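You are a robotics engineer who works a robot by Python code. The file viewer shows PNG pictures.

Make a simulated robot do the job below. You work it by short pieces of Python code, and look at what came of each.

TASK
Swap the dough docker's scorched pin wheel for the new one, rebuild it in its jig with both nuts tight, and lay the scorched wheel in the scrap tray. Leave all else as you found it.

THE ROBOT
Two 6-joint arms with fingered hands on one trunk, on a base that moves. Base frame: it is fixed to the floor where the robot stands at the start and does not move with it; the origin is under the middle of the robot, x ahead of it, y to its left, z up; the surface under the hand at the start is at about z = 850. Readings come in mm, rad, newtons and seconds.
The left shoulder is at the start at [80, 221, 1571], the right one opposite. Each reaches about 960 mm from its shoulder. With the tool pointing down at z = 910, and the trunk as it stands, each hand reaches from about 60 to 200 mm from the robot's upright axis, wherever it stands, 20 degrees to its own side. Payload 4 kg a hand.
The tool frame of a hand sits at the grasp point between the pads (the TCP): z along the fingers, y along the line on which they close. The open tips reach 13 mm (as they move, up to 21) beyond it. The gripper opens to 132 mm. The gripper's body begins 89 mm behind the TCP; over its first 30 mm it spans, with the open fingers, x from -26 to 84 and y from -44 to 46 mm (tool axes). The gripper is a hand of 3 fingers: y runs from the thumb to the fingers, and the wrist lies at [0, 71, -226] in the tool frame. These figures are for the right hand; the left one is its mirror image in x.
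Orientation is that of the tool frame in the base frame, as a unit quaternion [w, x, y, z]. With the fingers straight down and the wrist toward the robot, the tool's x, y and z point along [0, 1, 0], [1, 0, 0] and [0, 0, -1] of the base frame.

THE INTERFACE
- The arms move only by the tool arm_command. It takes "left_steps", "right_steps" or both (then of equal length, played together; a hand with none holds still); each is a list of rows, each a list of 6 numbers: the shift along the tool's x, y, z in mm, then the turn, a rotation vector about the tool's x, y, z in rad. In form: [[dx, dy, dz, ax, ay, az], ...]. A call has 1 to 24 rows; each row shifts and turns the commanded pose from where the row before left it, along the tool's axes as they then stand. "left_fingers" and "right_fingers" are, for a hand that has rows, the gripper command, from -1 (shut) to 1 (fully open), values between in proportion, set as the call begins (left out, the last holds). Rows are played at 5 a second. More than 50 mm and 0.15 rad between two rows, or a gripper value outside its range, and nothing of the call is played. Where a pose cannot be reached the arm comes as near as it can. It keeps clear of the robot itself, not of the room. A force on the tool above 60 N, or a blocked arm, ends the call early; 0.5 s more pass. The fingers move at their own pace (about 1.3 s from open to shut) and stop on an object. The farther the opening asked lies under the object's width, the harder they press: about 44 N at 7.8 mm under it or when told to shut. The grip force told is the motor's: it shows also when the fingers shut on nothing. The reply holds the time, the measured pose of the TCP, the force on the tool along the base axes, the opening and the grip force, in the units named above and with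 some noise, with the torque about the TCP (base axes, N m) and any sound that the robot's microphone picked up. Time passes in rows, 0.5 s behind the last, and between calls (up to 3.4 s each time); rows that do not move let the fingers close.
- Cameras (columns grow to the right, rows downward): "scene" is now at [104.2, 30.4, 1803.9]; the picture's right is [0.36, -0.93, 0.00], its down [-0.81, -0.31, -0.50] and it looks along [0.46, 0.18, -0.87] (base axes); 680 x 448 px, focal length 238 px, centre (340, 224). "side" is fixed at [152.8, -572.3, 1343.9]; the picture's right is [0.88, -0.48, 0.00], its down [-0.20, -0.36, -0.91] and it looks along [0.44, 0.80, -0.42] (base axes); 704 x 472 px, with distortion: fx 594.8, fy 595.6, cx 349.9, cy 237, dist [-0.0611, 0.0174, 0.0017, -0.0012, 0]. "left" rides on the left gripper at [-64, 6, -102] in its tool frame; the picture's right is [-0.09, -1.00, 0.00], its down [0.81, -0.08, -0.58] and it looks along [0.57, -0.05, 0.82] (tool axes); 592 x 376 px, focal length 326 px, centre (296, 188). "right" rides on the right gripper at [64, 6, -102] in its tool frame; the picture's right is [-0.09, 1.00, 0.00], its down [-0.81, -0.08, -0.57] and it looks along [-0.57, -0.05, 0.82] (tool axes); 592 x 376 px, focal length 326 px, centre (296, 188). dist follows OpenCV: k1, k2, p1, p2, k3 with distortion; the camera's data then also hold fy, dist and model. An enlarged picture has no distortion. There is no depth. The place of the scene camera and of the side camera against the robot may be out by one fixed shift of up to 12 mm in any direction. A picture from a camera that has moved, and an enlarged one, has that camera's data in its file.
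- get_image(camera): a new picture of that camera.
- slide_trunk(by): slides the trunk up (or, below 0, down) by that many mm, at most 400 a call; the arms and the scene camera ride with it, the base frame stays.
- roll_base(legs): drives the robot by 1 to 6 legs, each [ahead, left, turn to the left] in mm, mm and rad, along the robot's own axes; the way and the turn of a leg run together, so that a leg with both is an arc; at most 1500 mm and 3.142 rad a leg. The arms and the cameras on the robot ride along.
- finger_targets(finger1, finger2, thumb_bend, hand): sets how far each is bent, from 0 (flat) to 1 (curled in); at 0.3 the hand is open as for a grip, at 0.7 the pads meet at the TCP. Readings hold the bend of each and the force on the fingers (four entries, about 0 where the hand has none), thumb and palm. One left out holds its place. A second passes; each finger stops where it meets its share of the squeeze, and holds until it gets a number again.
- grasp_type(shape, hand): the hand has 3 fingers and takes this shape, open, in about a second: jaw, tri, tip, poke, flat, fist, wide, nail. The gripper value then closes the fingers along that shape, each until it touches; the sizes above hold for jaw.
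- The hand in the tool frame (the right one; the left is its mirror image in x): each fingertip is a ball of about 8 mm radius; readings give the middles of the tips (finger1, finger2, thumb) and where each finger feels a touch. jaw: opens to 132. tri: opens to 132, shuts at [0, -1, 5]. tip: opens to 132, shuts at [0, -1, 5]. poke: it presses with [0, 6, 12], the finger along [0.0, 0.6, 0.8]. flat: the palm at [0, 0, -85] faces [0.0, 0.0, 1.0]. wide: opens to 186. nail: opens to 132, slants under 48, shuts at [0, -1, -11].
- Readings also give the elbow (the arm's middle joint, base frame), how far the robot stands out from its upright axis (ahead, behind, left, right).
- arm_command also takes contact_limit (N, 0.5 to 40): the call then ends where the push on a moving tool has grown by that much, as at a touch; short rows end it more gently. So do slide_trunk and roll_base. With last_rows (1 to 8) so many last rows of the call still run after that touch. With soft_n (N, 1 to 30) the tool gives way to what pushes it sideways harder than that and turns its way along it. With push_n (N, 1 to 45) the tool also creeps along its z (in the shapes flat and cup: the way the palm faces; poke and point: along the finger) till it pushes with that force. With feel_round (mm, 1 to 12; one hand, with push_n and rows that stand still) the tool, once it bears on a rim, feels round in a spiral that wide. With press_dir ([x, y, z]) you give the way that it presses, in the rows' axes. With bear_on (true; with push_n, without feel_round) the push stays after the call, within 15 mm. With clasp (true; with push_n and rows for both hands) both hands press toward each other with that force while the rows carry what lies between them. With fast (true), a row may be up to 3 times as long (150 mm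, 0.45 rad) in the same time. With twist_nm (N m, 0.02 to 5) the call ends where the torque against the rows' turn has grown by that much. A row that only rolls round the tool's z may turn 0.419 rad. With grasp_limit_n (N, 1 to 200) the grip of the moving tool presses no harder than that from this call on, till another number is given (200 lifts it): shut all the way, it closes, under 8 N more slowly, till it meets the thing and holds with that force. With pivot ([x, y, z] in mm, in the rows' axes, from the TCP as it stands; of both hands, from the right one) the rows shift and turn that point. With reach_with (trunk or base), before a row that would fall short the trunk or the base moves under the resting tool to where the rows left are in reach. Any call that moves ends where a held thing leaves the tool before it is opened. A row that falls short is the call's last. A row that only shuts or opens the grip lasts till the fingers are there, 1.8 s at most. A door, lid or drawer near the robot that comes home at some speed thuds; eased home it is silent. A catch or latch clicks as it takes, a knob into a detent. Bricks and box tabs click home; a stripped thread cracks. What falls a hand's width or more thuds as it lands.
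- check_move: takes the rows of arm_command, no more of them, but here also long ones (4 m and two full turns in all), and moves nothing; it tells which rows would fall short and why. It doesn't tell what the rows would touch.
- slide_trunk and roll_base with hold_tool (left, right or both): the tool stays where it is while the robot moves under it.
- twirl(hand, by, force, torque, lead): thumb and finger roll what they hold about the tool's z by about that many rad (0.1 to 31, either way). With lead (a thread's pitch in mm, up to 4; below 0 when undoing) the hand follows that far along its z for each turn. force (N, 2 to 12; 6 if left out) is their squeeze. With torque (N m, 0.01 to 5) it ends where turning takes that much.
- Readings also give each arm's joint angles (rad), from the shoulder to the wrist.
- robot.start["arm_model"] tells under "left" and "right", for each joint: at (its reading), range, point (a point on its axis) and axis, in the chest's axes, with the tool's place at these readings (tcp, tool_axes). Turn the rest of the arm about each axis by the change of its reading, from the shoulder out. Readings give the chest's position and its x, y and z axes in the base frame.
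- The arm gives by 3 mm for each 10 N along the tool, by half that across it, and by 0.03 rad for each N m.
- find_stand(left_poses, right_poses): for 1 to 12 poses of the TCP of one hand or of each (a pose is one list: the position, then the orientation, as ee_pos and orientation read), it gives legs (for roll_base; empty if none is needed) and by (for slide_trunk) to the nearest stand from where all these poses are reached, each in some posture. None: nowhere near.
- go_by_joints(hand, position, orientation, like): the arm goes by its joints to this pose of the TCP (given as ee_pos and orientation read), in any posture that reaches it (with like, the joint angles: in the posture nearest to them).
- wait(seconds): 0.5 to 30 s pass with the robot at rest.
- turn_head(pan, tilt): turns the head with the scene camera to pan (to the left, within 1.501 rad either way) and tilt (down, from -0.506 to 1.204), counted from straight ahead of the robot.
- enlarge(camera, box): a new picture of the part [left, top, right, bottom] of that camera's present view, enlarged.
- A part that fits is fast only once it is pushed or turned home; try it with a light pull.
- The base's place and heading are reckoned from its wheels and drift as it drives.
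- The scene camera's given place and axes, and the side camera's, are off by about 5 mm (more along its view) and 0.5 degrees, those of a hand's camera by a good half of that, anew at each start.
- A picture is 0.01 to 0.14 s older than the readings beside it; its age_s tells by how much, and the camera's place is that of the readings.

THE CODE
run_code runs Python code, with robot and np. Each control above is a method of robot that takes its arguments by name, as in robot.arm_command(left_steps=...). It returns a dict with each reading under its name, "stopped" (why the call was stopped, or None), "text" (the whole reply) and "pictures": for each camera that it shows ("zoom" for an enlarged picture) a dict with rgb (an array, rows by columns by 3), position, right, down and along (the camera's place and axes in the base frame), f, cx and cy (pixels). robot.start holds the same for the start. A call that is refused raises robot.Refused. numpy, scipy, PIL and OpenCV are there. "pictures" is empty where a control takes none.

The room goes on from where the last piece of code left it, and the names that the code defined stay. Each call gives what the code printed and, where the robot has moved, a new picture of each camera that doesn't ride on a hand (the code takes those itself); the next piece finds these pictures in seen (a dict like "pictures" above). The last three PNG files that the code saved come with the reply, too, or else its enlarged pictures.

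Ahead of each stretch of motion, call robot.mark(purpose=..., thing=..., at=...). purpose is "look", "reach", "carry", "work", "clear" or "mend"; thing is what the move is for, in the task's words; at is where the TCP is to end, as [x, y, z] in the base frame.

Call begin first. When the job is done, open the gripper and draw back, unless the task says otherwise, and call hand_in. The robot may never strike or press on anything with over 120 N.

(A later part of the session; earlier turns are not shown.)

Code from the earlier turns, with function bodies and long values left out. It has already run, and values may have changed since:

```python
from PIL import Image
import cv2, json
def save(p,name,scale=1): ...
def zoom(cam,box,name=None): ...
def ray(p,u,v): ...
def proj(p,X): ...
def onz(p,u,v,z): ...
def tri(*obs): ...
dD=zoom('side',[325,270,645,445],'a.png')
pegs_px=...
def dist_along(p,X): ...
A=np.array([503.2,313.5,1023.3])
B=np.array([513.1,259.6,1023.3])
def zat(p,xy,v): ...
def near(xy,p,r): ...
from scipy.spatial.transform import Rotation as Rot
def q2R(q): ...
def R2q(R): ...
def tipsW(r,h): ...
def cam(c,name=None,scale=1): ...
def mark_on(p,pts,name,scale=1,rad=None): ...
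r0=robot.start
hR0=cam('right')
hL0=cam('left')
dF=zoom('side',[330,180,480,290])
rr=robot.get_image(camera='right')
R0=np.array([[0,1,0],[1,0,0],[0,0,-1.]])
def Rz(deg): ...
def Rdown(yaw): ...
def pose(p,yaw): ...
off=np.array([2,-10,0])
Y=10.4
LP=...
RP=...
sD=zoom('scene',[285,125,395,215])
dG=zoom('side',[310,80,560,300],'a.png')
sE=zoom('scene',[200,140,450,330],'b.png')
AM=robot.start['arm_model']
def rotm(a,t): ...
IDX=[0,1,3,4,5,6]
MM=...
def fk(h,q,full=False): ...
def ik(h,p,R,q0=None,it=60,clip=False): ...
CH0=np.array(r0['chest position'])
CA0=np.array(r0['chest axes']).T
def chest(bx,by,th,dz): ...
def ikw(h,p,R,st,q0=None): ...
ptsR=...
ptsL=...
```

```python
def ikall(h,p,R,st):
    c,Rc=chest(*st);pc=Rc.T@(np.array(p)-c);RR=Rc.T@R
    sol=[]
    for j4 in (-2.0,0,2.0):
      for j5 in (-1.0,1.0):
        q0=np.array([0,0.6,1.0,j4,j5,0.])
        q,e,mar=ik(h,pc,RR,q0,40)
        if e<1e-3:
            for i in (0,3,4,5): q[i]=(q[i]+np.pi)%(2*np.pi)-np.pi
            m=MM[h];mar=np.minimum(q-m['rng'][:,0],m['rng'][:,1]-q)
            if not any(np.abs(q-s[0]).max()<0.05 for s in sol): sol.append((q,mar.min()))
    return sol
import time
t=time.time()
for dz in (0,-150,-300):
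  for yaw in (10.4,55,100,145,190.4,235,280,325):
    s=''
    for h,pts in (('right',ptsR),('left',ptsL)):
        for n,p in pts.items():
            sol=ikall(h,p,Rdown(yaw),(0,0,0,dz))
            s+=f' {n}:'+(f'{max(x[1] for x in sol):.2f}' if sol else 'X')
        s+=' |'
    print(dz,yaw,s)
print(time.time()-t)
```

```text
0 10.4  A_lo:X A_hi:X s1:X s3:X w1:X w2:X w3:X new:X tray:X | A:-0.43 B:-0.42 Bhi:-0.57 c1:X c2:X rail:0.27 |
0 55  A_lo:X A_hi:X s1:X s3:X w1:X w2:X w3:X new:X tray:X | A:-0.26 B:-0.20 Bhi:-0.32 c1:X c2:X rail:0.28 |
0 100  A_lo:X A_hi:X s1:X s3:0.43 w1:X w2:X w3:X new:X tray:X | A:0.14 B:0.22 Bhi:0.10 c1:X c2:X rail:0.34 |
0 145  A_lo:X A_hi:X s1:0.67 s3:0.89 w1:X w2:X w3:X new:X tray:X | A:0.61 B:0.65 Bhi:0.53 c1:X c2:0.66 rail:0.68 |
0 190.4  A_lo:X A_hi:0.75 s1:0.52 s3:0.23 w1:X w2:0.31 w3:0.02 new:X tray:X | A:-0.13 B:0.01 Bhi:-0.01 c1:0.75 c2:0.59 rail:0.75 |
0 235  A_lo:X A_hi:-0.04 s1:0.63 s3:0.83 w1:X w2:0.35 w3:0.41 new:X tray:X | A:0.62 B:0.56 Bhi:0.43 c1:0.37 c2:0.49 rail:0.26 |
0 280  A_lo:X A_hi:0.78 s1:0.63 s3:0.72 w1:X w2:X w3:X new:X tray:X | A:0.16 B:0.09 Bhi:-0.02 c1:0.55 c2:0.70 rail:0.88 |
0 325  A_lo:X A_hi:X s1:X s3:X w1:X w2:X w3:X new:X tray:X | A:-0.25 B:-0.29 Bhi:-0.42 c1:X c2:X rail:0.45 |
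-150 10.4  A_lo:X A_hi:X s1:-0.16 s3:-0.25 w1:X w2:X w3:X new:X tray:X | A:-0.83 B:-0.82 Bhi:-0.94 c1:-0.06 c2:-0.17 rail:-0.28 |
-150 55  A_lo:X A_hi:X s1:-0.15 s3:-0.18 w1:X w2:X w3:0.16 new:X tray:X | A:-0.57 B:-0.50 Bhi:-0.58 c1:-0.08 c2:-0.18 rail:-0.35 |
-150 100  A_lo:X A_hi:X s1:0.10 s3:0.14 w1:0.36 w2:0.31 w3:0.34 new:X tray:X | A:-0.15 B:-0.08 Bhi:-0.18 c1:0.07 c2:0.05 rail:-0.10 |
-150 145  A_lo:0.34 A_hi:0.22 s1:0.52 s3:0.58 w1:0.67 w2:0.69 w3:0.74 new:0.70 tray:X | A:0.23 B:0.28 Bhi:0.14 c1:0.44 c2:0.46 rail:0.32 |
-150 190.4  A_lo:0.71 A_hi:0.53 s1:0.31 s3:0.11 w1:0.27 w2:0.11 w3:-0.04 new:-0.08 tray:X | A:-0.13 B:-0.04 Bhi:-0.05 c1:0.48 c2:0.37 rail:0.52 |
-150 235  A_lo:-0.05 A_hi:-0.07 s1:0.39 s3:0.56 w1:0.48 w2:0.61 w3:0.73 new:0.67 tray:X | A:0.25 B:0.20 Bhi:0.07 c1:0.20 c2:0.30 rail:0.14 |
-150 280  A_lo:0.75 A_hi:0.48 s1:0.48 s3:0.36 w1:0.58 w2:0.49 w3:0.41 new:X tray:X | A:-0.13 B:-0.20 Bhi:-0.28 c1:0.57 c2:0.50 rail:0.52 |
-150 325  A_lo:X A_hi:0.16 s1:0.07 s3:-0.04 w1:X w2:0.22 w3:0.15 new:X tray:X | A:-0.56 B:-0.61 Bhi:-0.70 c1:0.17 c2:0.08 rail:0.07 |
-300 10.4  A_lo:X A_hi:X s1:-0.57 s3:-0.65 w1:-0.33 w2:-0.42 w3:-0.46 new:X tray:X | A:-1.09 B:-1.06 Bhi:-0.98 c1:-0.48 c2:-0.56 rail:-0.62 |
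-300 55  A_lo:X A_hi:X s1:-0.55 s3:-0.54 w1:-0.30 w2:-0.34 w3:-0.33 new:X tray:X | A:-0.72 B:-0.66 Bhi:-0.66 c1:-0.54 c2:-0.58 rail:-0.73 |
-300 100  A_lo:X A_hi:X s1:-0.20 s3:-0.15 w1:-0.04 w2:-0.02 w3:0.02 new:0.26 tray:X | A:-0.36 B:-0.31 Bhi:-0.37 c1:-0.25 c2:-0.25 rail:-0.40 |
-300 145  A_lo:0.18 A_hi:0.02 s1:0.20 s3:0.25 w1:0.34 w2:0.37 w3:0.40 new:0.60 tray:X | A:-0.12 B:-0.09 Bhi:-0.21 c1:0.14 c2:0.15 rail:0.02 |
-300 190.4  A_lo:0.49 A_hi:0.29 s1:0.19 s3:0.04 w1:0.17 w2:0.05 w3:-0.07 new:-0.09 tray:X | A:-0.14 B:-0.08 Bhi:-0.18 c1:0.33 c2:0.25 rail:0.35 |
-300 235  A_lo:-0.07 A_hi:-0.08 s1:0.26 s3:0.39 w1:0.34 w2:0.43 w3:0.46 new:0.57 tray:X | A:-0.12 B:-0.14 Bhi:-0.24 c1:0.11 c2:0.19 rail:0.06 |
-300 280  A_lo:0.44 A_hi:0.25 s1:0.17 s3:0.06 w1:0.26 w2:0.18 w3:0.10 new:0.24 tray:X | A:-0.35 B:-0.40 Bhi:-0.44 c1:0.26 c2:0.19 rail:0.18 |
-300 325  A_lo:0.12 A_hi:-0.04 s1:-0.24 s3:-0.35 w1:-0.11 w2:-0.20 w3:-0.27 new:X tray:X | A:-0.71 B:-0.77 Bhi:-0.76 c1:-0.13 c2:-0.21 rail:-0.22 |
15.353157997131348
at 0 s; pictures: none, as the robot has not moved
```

```python
def ikb(h,p,yaw,st,sg,q0=None):
    c,Rc=chest(*st);pc=Rc.T@(np.array(p)-c);RR=Rc.T@Rdown(yaw)
    if q0 is None: q0=np.array([0,0.5,1.0,0.0,-0.8,2.6*sg])
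    q,e,mar=ik(h,pc,RR,q0,40)
    return q,e,mar
np.set_printoptions(precision=2,suppress=True,linewidth=160)
for st in [(100,200,0,0),(100,200,0,-100),(100,250,0,-50),(120,200,-0.15,-50),(100,150,0.18,-50)]:
    print(st)
    for yaw in (190.4,215):
      for n,p in {'plate':(510,276,1012),'platehi':(510,276,1060),'c1':(518,584,885)}.items():
        print('  L',yaw,n,[(s[0],round(s[1],2)) for s in ikall('left',p,Rdown(yaw),st) if s[1]>-0.1])
    for n,p,yaw in [('A_lo',(505,303,945),165),('A_hi',(505,303,1070),165),('s1',(540,53,868),140),('w2',(633,-6,868),135),('new',(737,-128,868),125),('tray',(840,-40,875),135)]:
        print('  R',yaw,n,[(s[0],round(s[1],2)) for s in ikall('right',p,Rdown(yaw),st) if s[1]>-0.1])
S0=seen['scene']
print('table corners',onz(sE,103,260,850),onz(sE,198,47,850),onz(sE,590,103,850),onz(sE,530,335,850))
print('sheet',tri((sD,592,83),(dG,587,90)),onz(dG,431,450,850),onz(dG,109,295,850))
print('other bench',onz(S0,128,138,850),onz(S0,105,178,850))
for z in (100,200,300): print('base front',onz(S0,345,332,z),onz(S0,312,335,z),onz(S0,383,355,z))
print('legs',onz(sE,232,353,0),onz(sE,487,402,0))
sF=zoom('scene',[250,240,450,400],'a.png')
dH=zoom('side',[140,230,600,472],'b.png')
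```

```text
11, -1.84]), np.float64(0.9)), (array([-0.37, -0.1 ,  1.48,  2.46,  1.11,  1.3 ]), np.float64(0.4))]
  R 135 w2 [(array([-0.16,  0.12,  1.23, -0.66, -1.01, -1.93]), np.float64(1.0)), (array([-0.16,  0.12,  1.23,  2.48,  1.01,  1.21]), np.float64(0.38))]
  R 125 new [(array([ 0.1 ,  0.53,  0.62, -0.74, -0.81, -1.84]), np.float64(0.59)), (array([0.1 , 0.53, 0.62, 2.4 , 0.81, 1.3 ]), np.float64(0.47))]
  R 135 tray []
(100, 200, 0, -100)
  L 190.4 plate [(array([-0.54, -0.12,  2.23, -0.44, -1.55, -2.54]), np.float64(0.33)), (array([-0.54, -0.12,  2.23,  2.7 ,  1.55,  0.61]), np.float64(0.16))]
  L 190.4 platehi [(array([-0.54, -0.05,  2.32, -0.44, -1.69, -2.6 ]), np.float64(0.25)), (array([-0.54, -0.05,  2.32,  2.7 ,  1.69,  0.54]), np.float64(0.16))]
  L 190.4 c1 [(array([ 0.51, -0.2 ,  1.92,  0.24, -1.06,  2.77]), np.float64(0.23)), (array([ 0.51, -0.2 ,  1.92, -2.9 ,  1.06, -0.37]), np.float64(-0.04))]
  L 215 plate [(array([-0.6 , -0.06,  2.17, -0.66, -1.77, -2.18]), np.float64(0.24)), (array([-0.6 , -0.06,  2.17,  2.48,  1.77,  0.96]), np.float64(0.24))]
  L 215 platehi [(array([-0.6 ,  0.01,  2.25, -0.68, -1.89, -2.28]), np.float64(0.12)), (array([-0.6 ,  0.01,  2.25,  2.46,  1.89,  0.86]), np.float64(0.12))]
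  L 215 c1 [(array([ 0.41, -0.2 ,  1.92, -0.15, -1.04, -2.91]), np.float64(0.09))]
  R 165 A_lo [(array([-0.93,  0.14,  1.73, -0.64, -1.57, -2.05]), np.float64(0.44)), (array([-0.93,  0.14,  1.73,  2.5 ,  1.57,  1.09]), np.float64(0.36))]
  R 165 A_hi [(array([-0.93,  0.26,  1.96, -0.67, -1.85, -2.27]), np.float64(0.16)), (array([-0.93,  0.26,  1.96,  2.47,  1.85,  0.88]), np.float64(0.16))]
  R 140 s1 [(array([-0.37, -0.14,  1.82, -0.62, -1.34, -2.03]), np.float64(0.66)), (array([-0.37, -0.14,  1.82,  2.52,  1.34,  1.11]), np.float64(0.34))]
  R 135 w2 [(array([-0.16,  0.07,  1.59, -0.58, -1.26, -2.13]), np.float64(0.75)), (array([-0.16,  0.07,  1.59,  2.56,  1.26,  1.01]), np.float64(0.3))]
  R 125 new [(array([ 0.1 ,  0.39,  1.16, -0.57, -1.12, -2.14]), np.float64(0.87)), (array([0.1 , 0.39, 1.16, 2.57, 1.12, 1.01]), np.float64(0.3))]
  R 135 tray [(array([-0.05,  0.8 ,  0.47, -0.67, -0.88, -1.97]), np.float64(0.44)), (array([-0.05,  0.8 ,  0.47,  2.47,  0.88,  1.17]), np.float64(0.39))]
(100, 250, 0, -50)
  L 190.4 plate [(array([-0.67, -0.1 ,  2.05, -0.51, -1.47, -2.36]), np.float64(0.52)), (array([-0.67, -0.1 ,  2.05,  2.63,  1.47,  0.78]), np.float64(0.23))]
  L 190.4 platehi [(array([-0.67, -0.05,  2.15, -0.51, -1.59, -2.43]), np.float64(0.41)), (array([-0.67, -0.05,  2.15,  2.64,  1.59,  0.71]), np.float64(0.23))]
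  L 190.4 c1 [(array([ 0.36, -0.25,  1.82,  0.15, -0.88,  2.91]), np.float64(0.09))]
  L 215 plate [(array([-0.71, -0.03,  1.98, -0.68, -1.71, -2.  ]), np.float64(0.3)), (array([-0.71, -0.03,  1.98,  2.46,  1.71,  1.14]), np.float64(0.3))]
  L 215 platehi [(array([-0.71,  0.02,  2.08, -0.7 , -1.82, -2.09]), np.float64(0.19)), (array([-0.71,  0.02,  2.08,  2.44,  1.82,  1.05]), np.float64(0.19))]
  L 215 c1 [(array([ 0.25, -0.24,  1.81, -0.29, -0.92, -2.69]), np.float64(0.31)), (array([ 0.25, -0.24,  1.81,  2.86,  0.92,  0.45]), np.float64(0.01))]
  R 165 A_lo [(array([-0.85,  0.02,  1.73, -0.62, -1.42, -2.04]), np.float64(0.58)), (array([-0.85,  0.02,  1.73,  2.52,  1.42,  1.1 ]), np.float64(0.34))]
  R 165 A_hi [(array([-0.85,  0.1 ,  2.01, -0.62, -1.72, -2.25]), np.float64(0.29)), (array([-0.85,  0.1 ,  2.01,  2.52,  1.72,  0.89]), np.float64(0.29))]
  R 140 s1 [(array([-0.22, -0.17,  1.7 , -0.6 , -1.14, -2.07]), np.float64(0.87)), (array([-0.22, -0.17,  1.7 ,  2.54,  1.14,  1.07]), np.float64(0.32))]
  R 135 w2 [(array([-0.04,  0.07,  1.45, -0.57, -1.07, -2.16]), np.float64(0.85)), (array([-0.04,  0.07,  1.45,  2.58,  1.07,  0.98]), np.float64(0.29))]
  R 125 new [(array([ 0.19,  0.46,  0.9 , -0.6 , -0.91, -2.11]), np.float64(0.87)), (array([0.19, 0.46, 0.9 , 2.54, 0.91, 1.04]), np.float64(0.32))]
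  R 135 tray []
(120, 200, -0.15, -50)
  L 190.4 plate [(array([-0.45, -0.32,  2.24, -0.48, -1.41, -2.41]), np.float64(0.32)), (array([-0.45, -0.32,  2.24,  2.66,  1.41,  0.73]), np.float64(0.2))]
  L 190.4 platehi [(array([-0.45, -0.27,  2.35, -0.47, -1.55, -2.48]), np.float64(0.21)), (array([-0.45, -0.27,  2.35,  2.67,  1.55,  0.66]), np.float64(0.19))]
  L 190.4 c1 [(array([ 0.8 , -0.29,  1.85,  0.36, -0.95,  2.55]), np.float64(0.45)), (array([ 0.8 , -0.29,  1.85, -2.78,  0.95, -0.59]), np.float64(0.09))]
  L 215 plate [(array([-0.51, -0.24,  2.19, -0.67, -1.67, -2.03]), np.float64(0.33)), (array([-0.51, -0.24,  2.19,  2.48,  1.67,  1.11]), np.float64(0.33))]
  L 215 platehi [(array([-0.51, -0.2 ,  2.29, -0.68, -1.79, -2.13]), np.float64(0.21)), (array([-0.51, -0.2 ,  2.29,  2.46,  1.79,  1.01]), np.float64(0.21))]
  L 215 c1 [(array([ 0.69, -0.3 ,  1.86, -0.06, -0.86, -3.05]), np.float64(-0.05))]
  R 165 A_lo [(array([-1.06,  0.17,  1.55, -0.64, -1.44, -1.97]), np.float64(0.57)), (array([-1.06,  0.17,  1.55,  2.5 ,  1.44,  1.17]), np.float64(0.36))]
  R 165 A_hi [(array([-1.06,  0.24,  1.83, -0.64, -1.72, -2.18]), np.float64(0.29)), (array([-1.06,  0.24,  1.83,  2.5 ,  1.72,  0.96]), np.float64(0.29))]
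  R 140 s1 [(array([-0.53, -0.09,  1.62, -0.64, -1.23, -1.93]), np.float64(0.78)), (array([-0.53, -0.09,  1.62,  2.5 ,  1.23,  1.21]), np.float64(0.37))]
  R 135 w2 [(array([-0.33,  0.13,  1.38, -0.62, -1.14, -2.02]), np.float64(0.87)), (array([-0.33,  0.13,  1.38,  2.52,  1.14,  1.12]), np.float64(0.34))]
  R 125 new [(array([-0.07,  0.48,  0.86, -0.65, -0.97, -1.98]), np.float64(0.83)), (array([-0.07,  0.48,  0.86,  2.49,  0.97,  1.16]), np.float64(0.37))]
  R 135 tray []
(100, 150, 0.18, -50)
  L 190.4 plate [(array([-0.55, -0.12,  2.07, -0.35, -1.35, -2.62]), np.float64(0.39)), (array([-0.55, -0.12,  2.07,  2.79,  1.35,  0.53]), np.float64(0.08))]
  L 190.4 platehi [(array([-0.55, -0.07,  2.18, -0.35, -1.49, -2.67]), np.float64(0.33)), (array([-0.55, -0.07,  2.18,  2.79,  1.49,  0.47]), np.float64(0.07))]
  L 190.4 c1 [(array([ 0.37, -0.05,  1.63,  0.29, -0.94,  2.68]), np.float64(0.32)), (array([ 0.37, -0.05,  1.63, -2.85,  0.94, -0.46]), np.float64(0.01))]
  L 215 plate [(array([-0.62, -0.06,  2.02, -0.59, -1.56, -2.21]), np.float64(0.45)), (array([-0.62, -0.06,  2.02,  2.55,  1.56,  0.93]), np.float64(0.31))]
  L 215 platehi [(array([-0.62, -0.02,  2.12, -0.59, -1.68, -2.29]), np.float64(0.33)), (array([-0.62, -0.02,  2.12,  2.55,  1.68,  0.85]), np.float64(0.32))]
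  L 215 c1 [(array([ 0.29, -0.05,  1.64, -0.12, -0.89, -2.96]), np.float64(0.05))]
  R 165 A_lo [(array([-0.86,  0.14,  1.59, -0.67, -1.52, -1.87]), np.float64(0.49)), (array([-0.86,  0.14,  1.59,  2.47,  1.52,  1.27]), np.float64(0.39))]
  R 165 A_hi [(array([-0.86,  0.21,  1.86, -0.69, -1.8 , -2.1 ]), np.float64(0.21)), (array([-0.86,  0.21,  1.86,  2.45,  1.8 ,  1.05]), np.float64(0.21))]
  R 140 s1 [(array([-0.33, -0.19,  1.71, -0.67, -1.31, -1.82]), np.float64(0.7)), (array([-0.33, -0.19,  1.71,  2.47,  1.31,  1.32]), np.float64(0.39))]
  R 135 w2 [(array([-0.08, -0.  ,  1.53, -0.64, -1.21, -1.96]), np.float64(0.8)), (array([-0.08, -0.  ,  1.53,  2.5 ,  1.21,  1.18]), np.float64(0.36))]
  R 125 new [(array([ 0.22,  0.29,  1.16, -0.62, -1.07, -2.02]), np.float64(0.94)), (array([0.22, 0.29, 1.16, 2.52, 1.07, 1.12]), np.float64(0.34))]
  R 135 tray [(array([ 0.07,  0.7 ,  0.51, -0.72, -0.86, -1.86]), np.float64(0.47)), (array([0.07, 0.7 , 0.51, 2.42, 0.86, 1.28]), np.float64(0.44))]
table corners [311.23 646.78 850.  ] [843.04 753.91 850.  ] [1004.06 -123.84  850.  ] [ 456.7  -119.95  850.  ]
sheet (array([ 907.4 ,  118.46, 1116.21]), [5.94, 5.94]) [754.06  90.59 850.  ] [673.4  497.57 850.  ]
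other bench [ 709.05 1584.46  850.  ] [ 432.54 1462.81  850.  ]
base front [266.12  55.76 100.  ] [172.18 250.16 100.  ] [ 228.06 -213.    100.  ]
base front [256.62  54.28 200.  ] [168.19 237.27 200.  ] [ 220.79 -198.71  200.  ]
base front [247.12  52.79 300.  ] [164.2  224.37 300.  ] [ 213.52 -184.43  300.  ]
legs [370.94 622.67   0.  ] [ 519.17 -178.8     0.  ]
at 0 s; pictures: a.png, b.png
```

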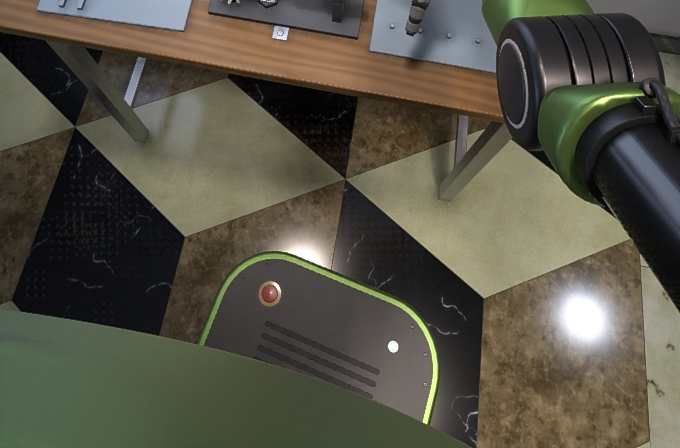

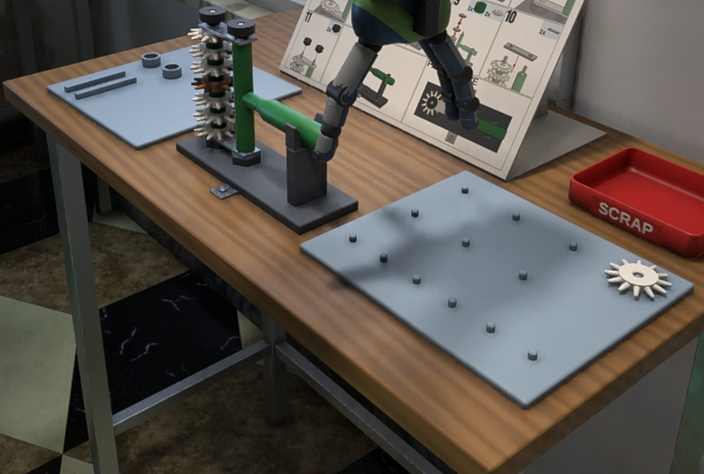

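```python
from scipy.spatial.transform import Slerp
last=dict(r0)
LOG=[]
def upd(r):
    global last
    if 'left_ee_pos' in r: last=r; LOG.append({k:v for k,v in r.items() if k!='pictures'})
    return r
def cur(h): return np.array(last[h+'_ee_pos'],float),q2R(last[h+'_orientation'])
def yaw_of(R): return np.degrees(np.arctan2(R[1,1],R[0,1]))%360
def tilt_of(R): return np.degrees(R[:2,2])
def rows_from(p,R,poses):
    rows=[]
    for pp,RR in poses:
        rows.append([float(x) for x in np.r_[R.T@(pp-p),Rot.from_matrix(R.T@RR).as_rotvec()]]);p,R=pp,RR
    return rows
def prof(n,a=0.25):
    t=(np.arange(n)+0.5)/n;v=np.minimum(1,np.minimum(t,1-t)/a);s=np.cumsum(v);return s/s[-1]
def show(r,hs=('left','right')):
    print('t',r['time_s'],'stopped:',r['stopped'])
    for h in hs:
        R=q2R(r[h+'_orientation'])
        print(h,'pos',r[h+'_ee_pos'],'yaw %.1f'%yaw_of(R),'tilt',tilt_of(R),'F',r[h+'_ft_force'],'T',r[h+'_torque'],'w',r[h+'_width'],'gf',r[h+'_finger_force'],r[h+'_shape'])
        print('   tips',r[h+'_fingertips'],'ff',r[h+'_finger forces'],'q',r[h+'_joint angles'])
    ex=[k for k in r if k not in r0 and k!='pictures']
    if ex: print({k:r[k] for k in ex})
def q6(h): return np.array(last[h+'_joint angles'])[IDX]
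def simpath(h,poses,st=None):
    if st is None: c,Rc=np.array(last['chest position']),np.array(last['chest axes']).T
    else: c,Rc=chest(*st)
    q=q6(h);out=[]
    for p,R in poses:
        q,e,mar=ik(h,Rc.T@(p-c),Rc.T@R,q);out.append((q.copy(),e,mar.min(),mar.argmin()))
    return out
ST=(100,170,0.18,-50)
def before(p): return Rz(-np.degrees(ST[2]))@(np.array(p,float)-[ST[0],ST[1],ST[3]])
pL=before((505,303,1075));pR=before((540,20,1020));print(pL,pR)
n=24;s=prof(n,0.15)
p0,_=cur('left');posesL=[(p0+(pL-p0)*x+np.array([0,0,-60])*np.sin(np.pi*x)*(1-x),Rdown((205-10.3-360)*x)) for x in s]
p0,_=cur('right');posesR=[(p0+(pR-p0)*x,Rdown((150-10.3)*x)) for x in s]
for h,P in (('left',posesL),('right',posesR)):
    o=simpath(h,P);print(h,[(round(x[2],2),int(x[3])) for x in o],o[-1][0])
    rw=np.array(rows_from(*cur(h),P));print(np.linalg.norm(rw[:,:3],axis=1).max(),np.linalg.norm(rw[:,3:],axis=1).max())
r=robot.check_move(left_steps=rows_from(*cur('left'),posesL),right_steps=rows_from(*cur('right'),posesR));print(r['text'])
for n_,p,yaw in [('A_lo',(505,303,945),190),('A_hi',(505,303,1055),190),('s1',(540,53,868),150),('w2',(633,-6,868),145),('new',(737,-128,868),135),('tray',(840,-45,875),135)]:
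    print('  R',yaw,n_,ikb('right',p,yaw,ST,-1))
for n_,p,yaw in [('A',(505,303,1025),205),('A',(505,303,1025),235),('A',(505,303,1025),180),('B',(515,250,1025),205),('Bhi',(515,250,1065),205),('pl',(510,276,1060),190.4),('c1',(518,584,885),250),('c2',(530,531,885),245)]:
    print('  L',yaw,n_,ikb('left',p,yaw,ST,-1))
```

```text
[ 422.27   58.34 1125.  ] [ 406.04 -226.35 1070.  ]
left [(np.float64(0.07), 4), (np.float64(0.07), 4), (np.float64(0.08), 4), (np.float64(0.11), 4), (np.float64(0.14), 4), (np.float64(0.17), 4), (np.float64(0.2), 4), (np.float64(0.23), 4), (np.float64(0.26), 4), (np.float64(0.28), 4), (np.float64(0.3), 4), (np.float64(0.31), 4), (np.float64(0.31), 4), (np.float64(0.32), 4), (np.float64(0.31), 4), (np.float64(0.31), 2), (np.float64(0.3), 2), (np.float64(0.29), 2), (np.float64(0.3), 2), (np.float64(0.31), 2), (np.float64(0.33), 2), (np.float64(0.35), 2), (np.float64(0.37), 2), (np.float64(0.37), 2)] [-0.58 -0.04  2.19 -0.5  -1.63 -2.47]
34.508828919553586 0.14111556131478106
right [(np.float64(0.0), 4), (np.float64(-0.04), 4), (np.float64(-0.09), 4), (np.float64(-0.16), 4), (np.float64(-0.22), 4), (np.float64(-0.26), 4), (np.float64(-0.29), 4), (np.float64(-0.3), 4), (np.float64(-0.29), 4), (np.float64(-0.28), 4), (np.float64(-0.24), 4), (np.float64(-0.2), 4), (np.float64(-0.15), 4), (np.float64(-0.09), 4), (np.float64(-0.03), 4), (np.float64(0.04), 4), (np.float64(0.11), 4), (np.float64(0.19), 4), (np.float64(0.27), 4), (np.float64(0.36), 4), (np.float64(0.41), 2), (np.float64(0.38), 2), (np.float64(0.36), 2), (np.float64(0.35), 2)] [-0.15 -0.25  2.21 -0.51 -1.47 -2.37]
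15.122827642446294 0.11926100372459145
right hand would fall short: row 2, 3, 4, 5, 6, 7, 8, 9, 10, 11, 12, 13, 14, 15, 16, 17, 18, 19, 20, 21, 23 (row 2: joint 5 at its end (1 is at the shoulder); short by 8.0 mm and 0.052 rad; another posture of the arm reaches the last pose; with reach_with the robot looks for a place from which the rows are in reach)
left fingertips at the last pose, as now bent (base frame): [[347.0, 50.0, 1119.0], [353.0, 27.0, 1119.0], [494.0, 76.0, 1120.0]]
right fingertips at the last pose, as now bent (base frame): [[340.0, -189.0, 1066.0], [356.0, -171.0, 1066.0], [461.0, -277.0, 1067.0]]
  R 190 A_lo (array([-0.8 ,  0.02,  1.72, -0.51, -1.26, -2.3 ]), np.float64(4.892728138046734e-07), array([1.07, 1.17, 0.84, 2.35, 0.75, 0.7 ]))
  R 190 A_hi (array([-0.8 ,  0.09,  1.98, -0.48, -1.54, -2.45]), np.float64(4.052986793494355e-05), array([1.07, 1.24, 0.59, 2.38, 0.46, 0.55]))
  R 150 s1 (array([-0.25, -0.24,  1.76, -0.61, -1.15, -2.03]), np.float64(2.040089731925545e-05), array([1.61, 0.91, 0.81, 2.25, 0.86, 0.97]))
  R 145 w2 (array([-0.01, -0.04,  1.57, -0.55, -1.07, -2.19]), np.float64(4.3275386843924435e-05), array([1.86, 1.11, 1.  , 2.31, 0.94, 0.81]))
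  R 135 new (array([ 0.28,  0.27,  1.19, -0.53, -0.95, -2.25]), np.float64(5.354142911444988e-06), array([1.59, 1.42, 1.15, 2.34, 1.05, 0.75]))
  R 135 tray (array([ 0.11,  0.68,  0.54, -0.7 , -0.85, -1.91]), np.float64(1.660595920354729e-05), array([1.75, 1.48, 0.5 , 2.16, 1.16, 1.09]))
  L 205 A (array([-0.58, -0.1 ,  2.09, -0.5 , -1.49, -2.39]), np.float64(5.949630444610595e-06), array([1.29, 1.05, 0.47, 2.36, 0.51, 0.61]))
  L 235 A (array([-0.63, -0.01,  2.  , -0.71, -1.79, -1.96]), np.float64(4.850901339146651e-06), array([1.24, 1.14, 0.56, 2.16, 0.22, 1.04]))
  L 180 A (array([-0.5 , -0.14,  2.14, -0.21, -1.33, -2.84]), np.float64(4.675622932697042e-06), array([1.37, 1.01, 0.43, 2.65, 0.68, 0.16]))
  L 205 B (array([-0.71, -0.01,  2.  , -0.56, -1.55, -2.29]), np.float64(6.8548062329089135e-06), array([1.16, 1.14, 0.56, 2.31, 0.46, 0.71]))
  L 205 Bhi (array([-0.71,  0.03,  2.08, -0.56, -1.65, -2.36]), np.float64(3.031948776815525e-05), array([1.16, 1.18, 0.48, 2.3 , 0.36, 0.65]))
  L 190.4 pl (array([-0.61, -0.05,  2.16, -0.38, -1.5 , -2.62]), np.float64(1.9896586361094198e-05), array([1.26, 1.1 , 0.41, 2.48, 0.5 , 0.38]))
  L 250 c1 (array([ 0.14, -0.02,  1.6 , -0.58, -1.17, -2.12]), np.float64(8.63702767027057e-08), array([1.73, 1.13, 0.97, 2.28, 0.84, 0.89]))
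  L 245 c2 (array([-0.  , -0.03,  1.61, -0.6 , -1.2 , -2.07]), np.float64(5.109367790447682e-08), array([1.87, 1.12, 0.95, 2.26, 0.81, 0.93]))
at 0 s; pictures: scene, side
```

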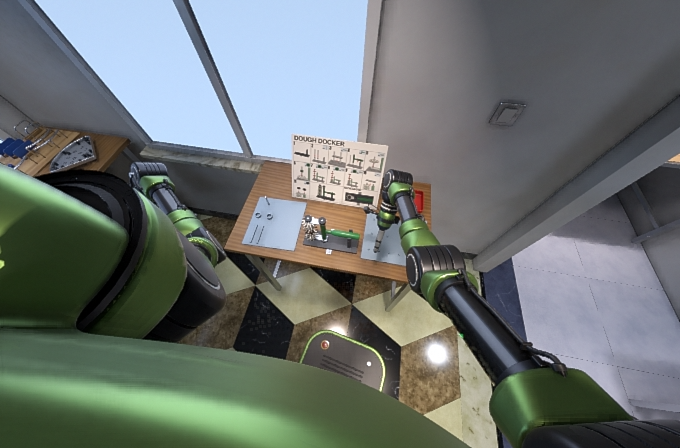

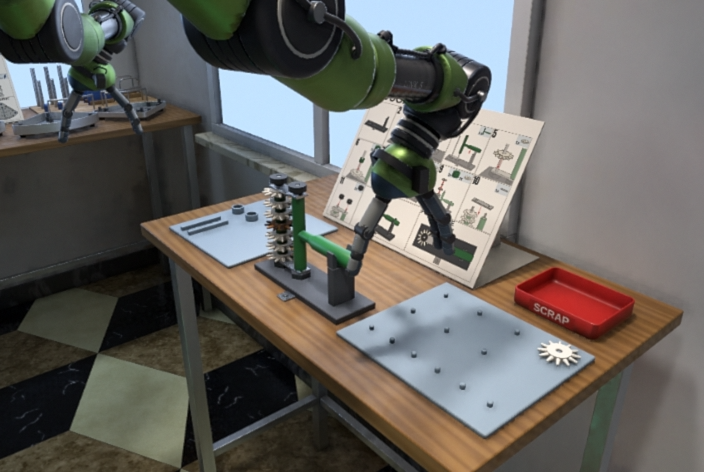

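```python
def jointpath(h,p1,R1,s,qg):
    c,Rc=np.array(last['chest position']),np.array(last['chest axes']).T
    p0,R0_=cur(h)
    qa,_,_=ik(h,Rc.T@(p0-c),Rc.T@R0_,q6(h));qb,e,m=ik(h,Rc.T@(p1-c),Rc.T@R1,qg)
    out=[]
    for x in s:
        p,R=fk(h,qa+(qb-qa)*x);out.append((Rc@p+c,Rc@R))
    return out
posesR=jointpath('right',pR,Rdown(150-10.3),s,[-0.15,-0.25,2.21,-0.51,-1.47,-2.37])
print(np.array([np.r_[p,yaw_of(R),tilt_of(R)] for p,R in posesR[::2]]))
rwR=rows_from(*cur('right'),posesR);rwL=rows_from(*cur('left'),posesL)
rw=np.array(rwR);print(np.linalg.norm(rw[:,:3],axis=1).max(),np.linalg.norm(rw[:,3:],axis=1).max())
r=robot.check_move(left_steps=rwL,right_steps=rwR);print(r['text'])
```

```text
[[ 568.28   24.    985.2     0.75    0.44    0.51]
 [ 577.96   22.77  977.27    6.78    4.26    5.16]
 [ 588.66   18.27  969.59   17.95    9.42   12.9 ]
 [ 590.39   10.    968.36   30.53   12.29   19.66]
 [ 583.     -2.8   971.66   45.11   12.86   24.87]
 [ 567.44  -20.77  977.81   61.77   11.53   28.14]
 [ 545.31  -44.46  985.88   79.36    8.97   29.1 ]
 [ 518.51  -74.17  995.88   95.93    5.94   27.48]
 [ 488.84 -109.88 1008.79  110.31    3.16   23.13]
 [ 457.7  -151.14 1026.34  122.56    1.14   16.12]
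 [ 426.27 -196.22 1050.35  133.27    0.14    6.85]
 [ 408.3  -222.97 1067.62  138.99   -0.      0.79]]
30.345237435199866 0.1351967658049902
every row is in reach
left fingertips at the last pose, as now bent (base frame): [[347.0, 50.0, 1119.0], [353.0, 27.0, 1119.0], [494.0, 76.0, 1120.0]]
right fingertips at the last pose, as now bent (base frame): [[340.0, -190.0, 1065.0], [356.0, -171.0, 1066.0], [462.0, -277.0, 1067.0]]
at 0 s; pictures: scene, side
```

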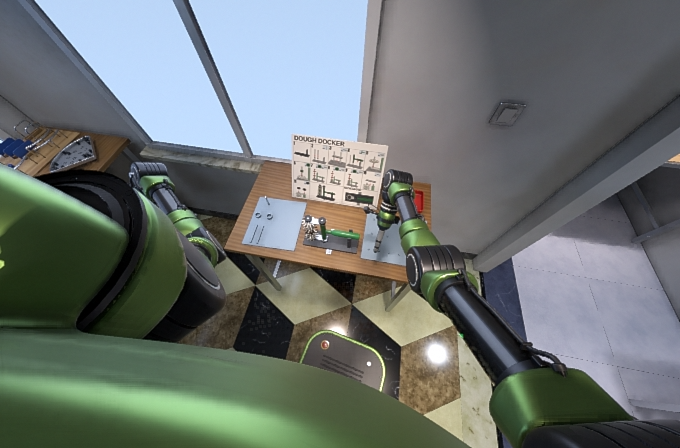

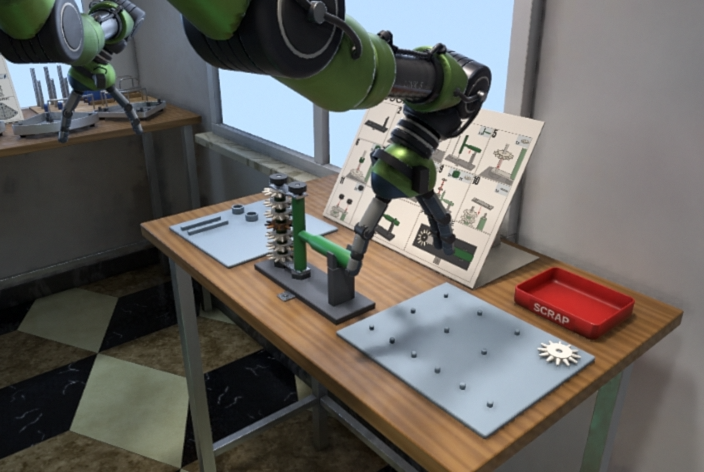

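```python
robot.mark(purpose='reach',thing='thumb nut on the wheel axle',at=[505,303,1025])
r=upd(robot.grasp_type(shape='tip',hand='left'));show(r);print(r['text'])
```

```text
t 0.9 stopped: None
left pos [284.5, 728.7, 1037.6] yaw 360.0 tilt [-0.16 -0.16] F [-0.2, -0.3, 1.4] T [0.03, -0.02, 0.0] w 131.7 gf 0.0 tip
   tips [[-11.3, 74.5, 5.0], [11.9, 73.7, 5.6], [0.3, -74.9, 4.0]] ff [0.0, 0.1, 0.0, 0.1, 0.0, 0.0] q [1.077, 0.557, 0.0, 1.101, -0.654, -1.951, -1.234]
right pos [567.1, 23.7, 986.3] yaw 360.0 tilt [-0.08 -0.08] F [0.5, -0.7, 0.9] T [0.01, 0.0, 0.01] w 131.9 gf 0.0 jaw
   tips [[11.5, 73.9, 5.3], [-12.1, 73.6, 5.5], [-0.4, -75.3, 4.3]] ff [0.0, 0.0, 0.1, 0.0, 0.1, 0.1] q [-0.412, 0.724, 0.0, 0.654, 0.288, -2.019, 0.45]
time_s: 0.9
left_ee_pos: [284.5, 728.7, 1037.6]
left_orientation: [0.0, 0.707, 0.707, -0.002]
left_ft_force: [-0.2, -0.3, 1.4]
left_torque: [0.03, -0.02, 0.0]
left_width: 131.7
left_finger_force: 0.0
left_shape: tip
left_bend: [0.3, 0.3, 0.3]
left_finger forces: [0.0, 0.1, 0.0, 0.1, 0.0, 0.0]
left_fingertips: [[-11.3, 74.5, 5.0], [11.9, 73.7, 5.6], [0.3, -74.9, 4.0]]
left_joint angles: [1.077, 0.557, 0.0, 1.101, -0.654, -1.951, -1.234]
left_elbow: [188.7, 424.7, 1272.6]
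right_ee_pos: [567.1, 23.7, 986.3]
right_orientation: [0.0, 0.707, 0.707, -0.001]
right_ft_force: [0.5, -0.7, 0.9]
right_torque: [0.01, 0.0, 0.01]
right_width: 131.9
right_finger_force: 0.0
right_shape: jaw
right_bend: [0.3, 0.3, 0.3]
right_finger forces: [0.0, 0.0, 0.1, 0.0, 0.1, 0.1]
right_fingertips: [[11.5, 73.9, 5.3], [-12.1, 73.6, 5.5], [-0.4, -75.3, 4.3]]
right_joint angles: [-0.412, 0.724, 0.0, 0.654, 0.288, -2.019, 0.45]
right_elbow: [332.4, -109.6, 1317.4]
trunk travel left (down, up): [-824.0, 16.0]
robot x, y, heading: [1.8, 1.6, 0.001]
stands out: [703.0, 290.0, 780.0, 312.0]
chest position: [3.7, 3.4, 1571.6]
chest axes: [[1.0, 0.0, -0.0026], [0.0, 1.0, -0.002], [0.0026, 0.002, 1.0]]
head pan, tilt: [0.367, 1.047]
at 1 s; pictures: scene, side
```

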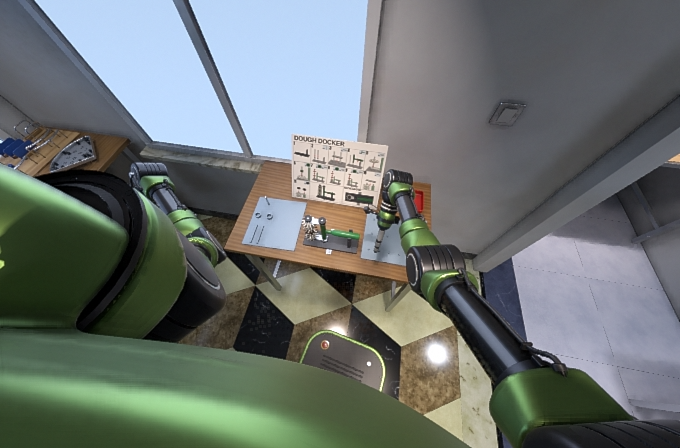

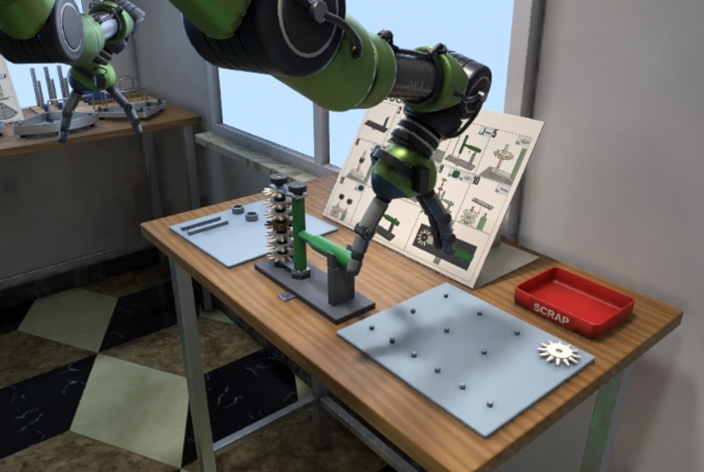

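```python
def G(w): return float(np.clip(w/66-1,-1,1))
robot.mark(purpose='reach',thing='thumb nut on the wheel axle',at=[float(x) for x in pL])
r=upd(robot.arm_command(left_steps=rwL,right_steps=rwR,left_fingers=G(50),right_fingers=G(80)));show(r)
```

```text
t 7.0 stopped: None
left pos [420.6, 57.3, 1124.4] yaw 194.8 tilt [0.07 0.09] F [0.4, 0.6, 0.6] T [0.04, 0.0, 0.01] w 49.9 gf 0.0 tip
   tips [[-12.4, 32.8, 5.5], [12.2, 33.0, 4.9], [-0.3, -33.9, 3.9]] ff [0.0, 0.0, 0.0, 0.1, 0.1, 0.0] q [-0.59, -0.052, 0.0, 2.204, -0.508, -1.632, -2.463]
right pos [404.4, -228.3, 1070.1] yaw 139.6 tilt [0.1  0.05] F [0.0, -0.7, -0.1] T [-0.02, 0.01, -0.04] w 80.5 gf 0.0 jaw
   tips [[12.0, 46.9, 6.5], [-11.9, 47.5, 6.2], [0.2, -49.1, 3.1]] ff [0.0, 0.0, 0.1, 0.1, 0.1, 0.0] q [-0.143, -0.253, 0.0, 2.225, -0.504, -1.477, -2.375]
{"left joints allow a turn about the tool's z of": [0.524, -0.698], "right joints allow a turn about the tool's z of": [0.873, -0.524]}
at 7 s; pictures: scene, side
```

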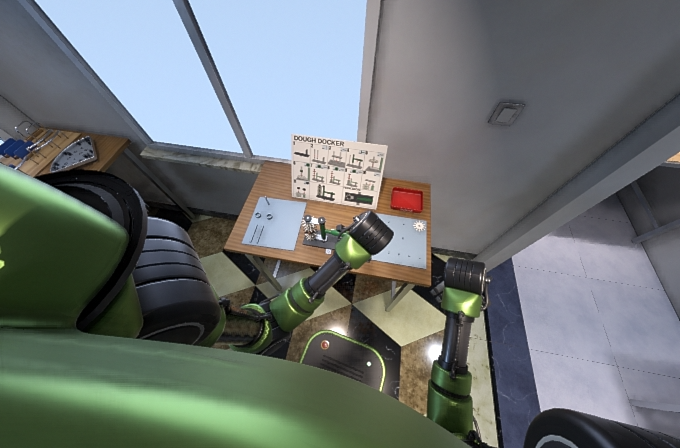

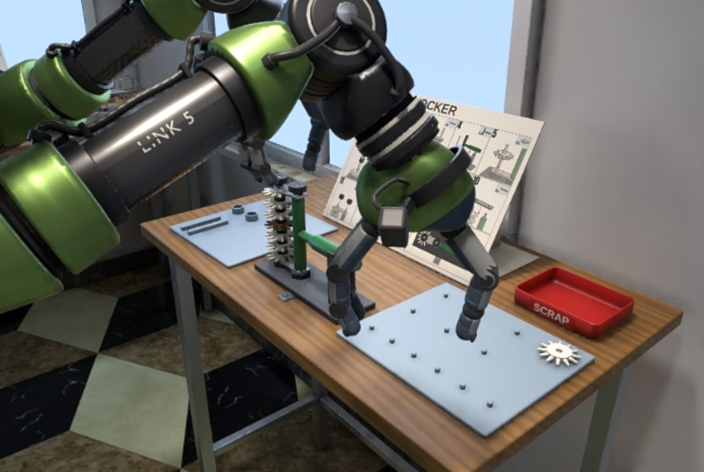

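```python
sG=zoom('scene',[355,180,440,272],'a.png')
robot.mark(purpose='reach',thing='thumb nut on the wheel axle',at=[505,303,1075])
r=upd(robot.roll_base(legs=[[115,160,0.18]]));show(r);print(r['robot x, y, heading'])
if r['stopped'] is None:
    r=upd(robot.slide_trunk(by=-50));show(r);print(r['robot x, y, heading'],r['chest position'])
hL1=cam('left','b.png',2);hR1=cam('right','c.png',2)
```

```text
t 9.5 stopped: None
left pos [501.9, 296.8, 1124.6] yaw 205.0 tilt [0.06 0.1 ] F [-0.6, -0.1, -0.7] T [0.0, -0.04, -0.02] w 49.9 gf 0.0 tip
   tips [[-12.4, 32.8, 5.5], [12.2, 33.0, 4.9], [-0.3, -33.9, 3.9]] ff [0.0, 0.0, 0.0, 0.0, 0.0, 0.0] q [-0.592, -0.052, 0.0, 2.203, -0.508, -1.632, -2.461]
right pos [537.1, 12.9, 1070.9] yaw 149.8 tilt [0. 0.] F [0.5, 0.3, -0.8] T [0.0, -0.02, 0.04] w 80.5 gf 0.1 jaw
   tips [[12.0, 46.9, 6.5], [-11.9, 47.5, 6.2], [0.2, -49.1, 3.1]] ff [0.0, 0.1, 0.0, 0.0, 0.0, 0.1] q [-0.141, -0.257, 0.0, 2.225, -0.504, -1.473, -2.375]
[100.3, 168.5, 0.177]
t 10.8 stopped: None
left pos [502.0, 298.6, 1073.7] yaw 205.0 tilt [0.06 0.1 ] F [-1.2, -1.3, 0.4] T [-0.02, -0.01, -0.01] w 49.9 gf 0.1 tip
   tips [[-12.4, 32.8, 5.5], [12.2, 33.0, 4.9], [-0.3, -33.9, 3.9]] ff [0.0, 0.1, 0.0, 0.0, 0.0, 0.1] q [-0.592, -0.056, 0.0, 2.201, -0.508, -1.627, -2.459]
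right pos [536.9, 13.9, 1021.2] yaw 150.0 tilt [ 0.06 -0.1 ] F [0.3, -0.4, 0.0] T [-0.02, -0.01, -0.03] w 80.5 gf 0.1 jaw
   tips [[12.0, 46.9, 6.5], [-11.9, 47.5, 6.2], [0.2, -49.1, 3.1]] ff [0.1, 0.0, 0.0, 0.1, 0.0, 0.0] q [-0.143, -0.26, 0.0, 2.222, -0.504, -1.468, -2.37]
[100.3, 168.5, 0.177] [99.6, 166.7, 1523.2]
at 11 s; pictures: scene, side, a.png, b.png, c.png
```

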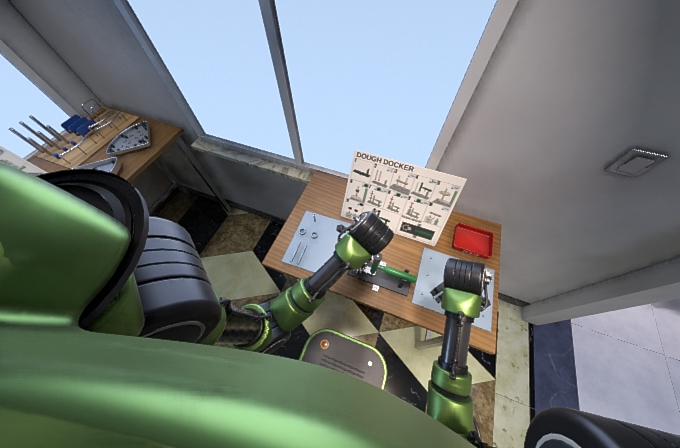

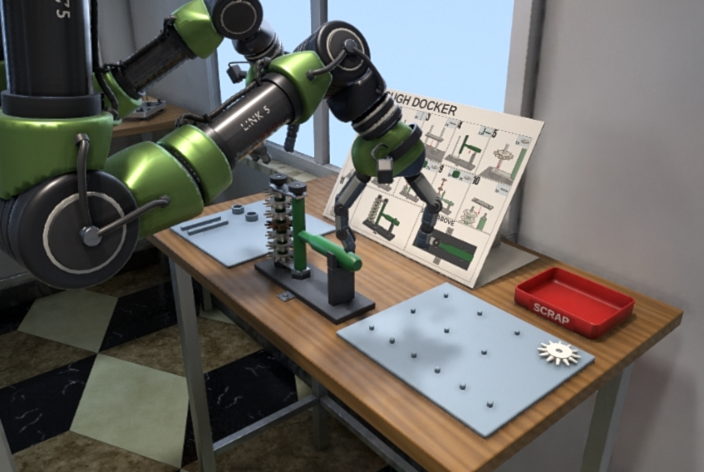

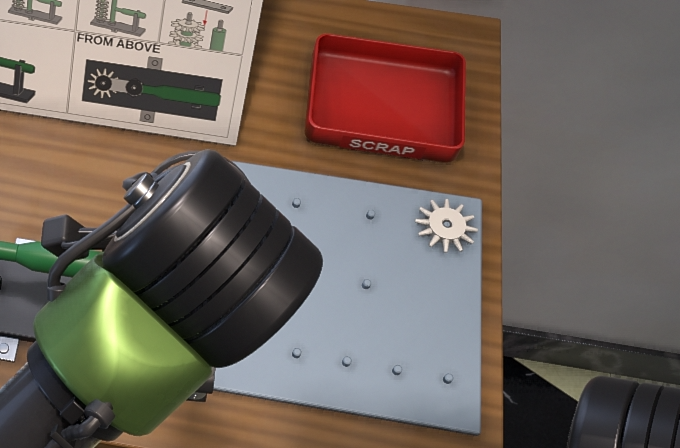

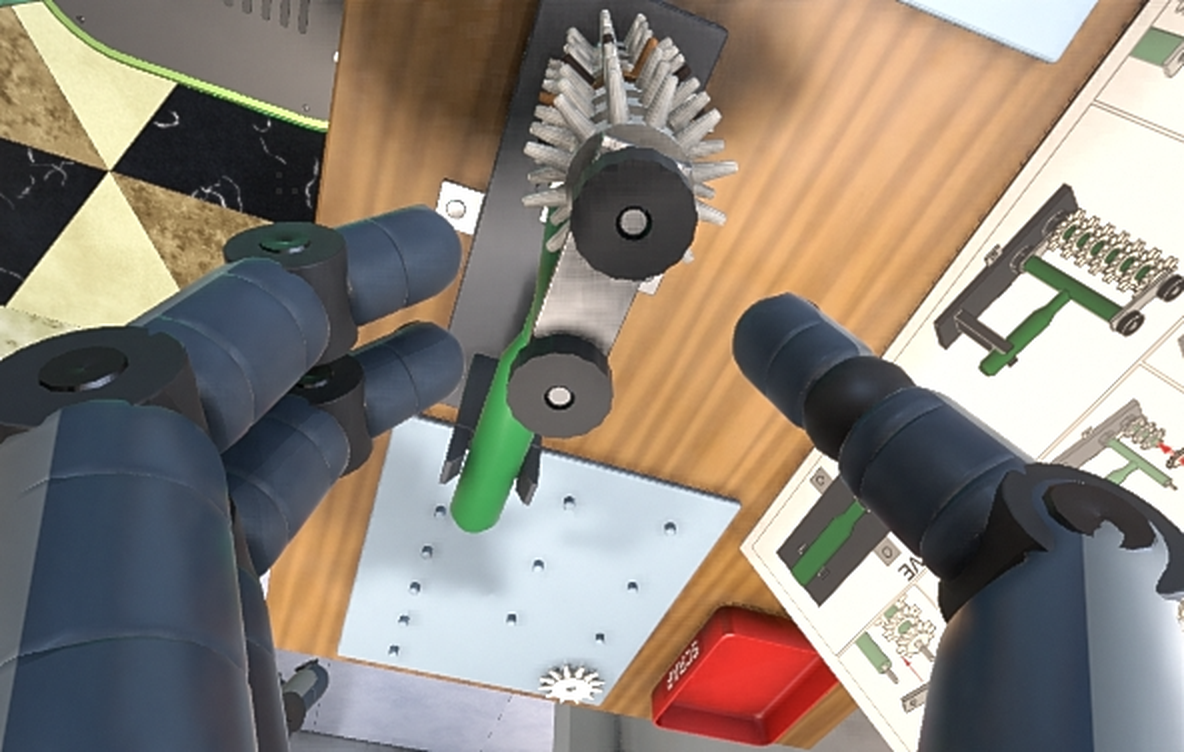

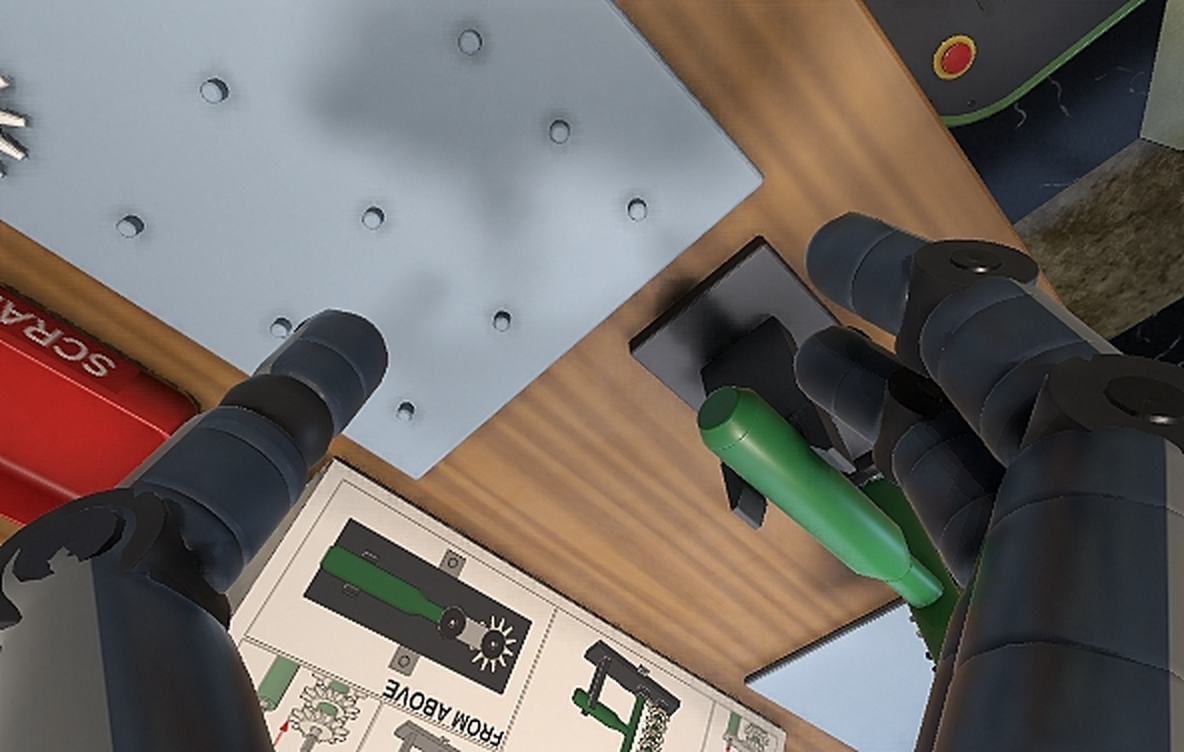

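```python
rA=dict(last)
zl1=zoom('left',[150,60,450,250]);mark_on(zl1,list(tipsW(last,'left')),'a.png',2,8)
zr1=zoom('right',[130,70,480,270]);mark_on(zr1,list(tipsW(last,'right')),'b.png',2,8)
zs1=zoom('side',[235,115,455,265]);mark_on(zs1,list(tipsW(last,'right'))+list(tipsW(last,'left')),'c.png',2,8)
for p in (zl1,zr1,zs1): print(p['rgb'].shape,{k:v for k,v in p.items() if k!='rgb'})
```

```text
(376, 592, 3) {'position': array([ 470. ,  353.6, 1176. ]), 'right': array([0.86, 0.5 , 0.01]), 'down': array([ 0.41, -0.71,  0.57]), 'along': array([ 0.29, -0.49, -0.82]), 'f': 644.2, 'cx': 288.1, 'cy': 253.1, 'age_s': 0.038}
(376, 592, 3) {'position': array([ 498.9,  -38.8, 1122.5]), 'right': array([-0.82,  0.58,  0.  ]), 'down': array([0.47, 0.67, 0.57]), 'along': array([ 0.33,  0.47, -0.82]), 'f': 552.2, 'cx': 280.8, 'cy': 218.4, 'age_s': 0.037}
(474, 704, 3) {'position': array([ 152.8, -572.3, 1343.9]), 'right': array([ 0.88, -0.48,  0.  ]), 'down': array([-0.2 , -0.36, -0.91]), 'along': array([ 0.44,  0.8 , -0.42]), 'f': 1870.7, 'cx': 367.1, 'cy': 385.4, 'age_s': 0.025}
at 11 s; pictures: a.png, b.png, c.png
```

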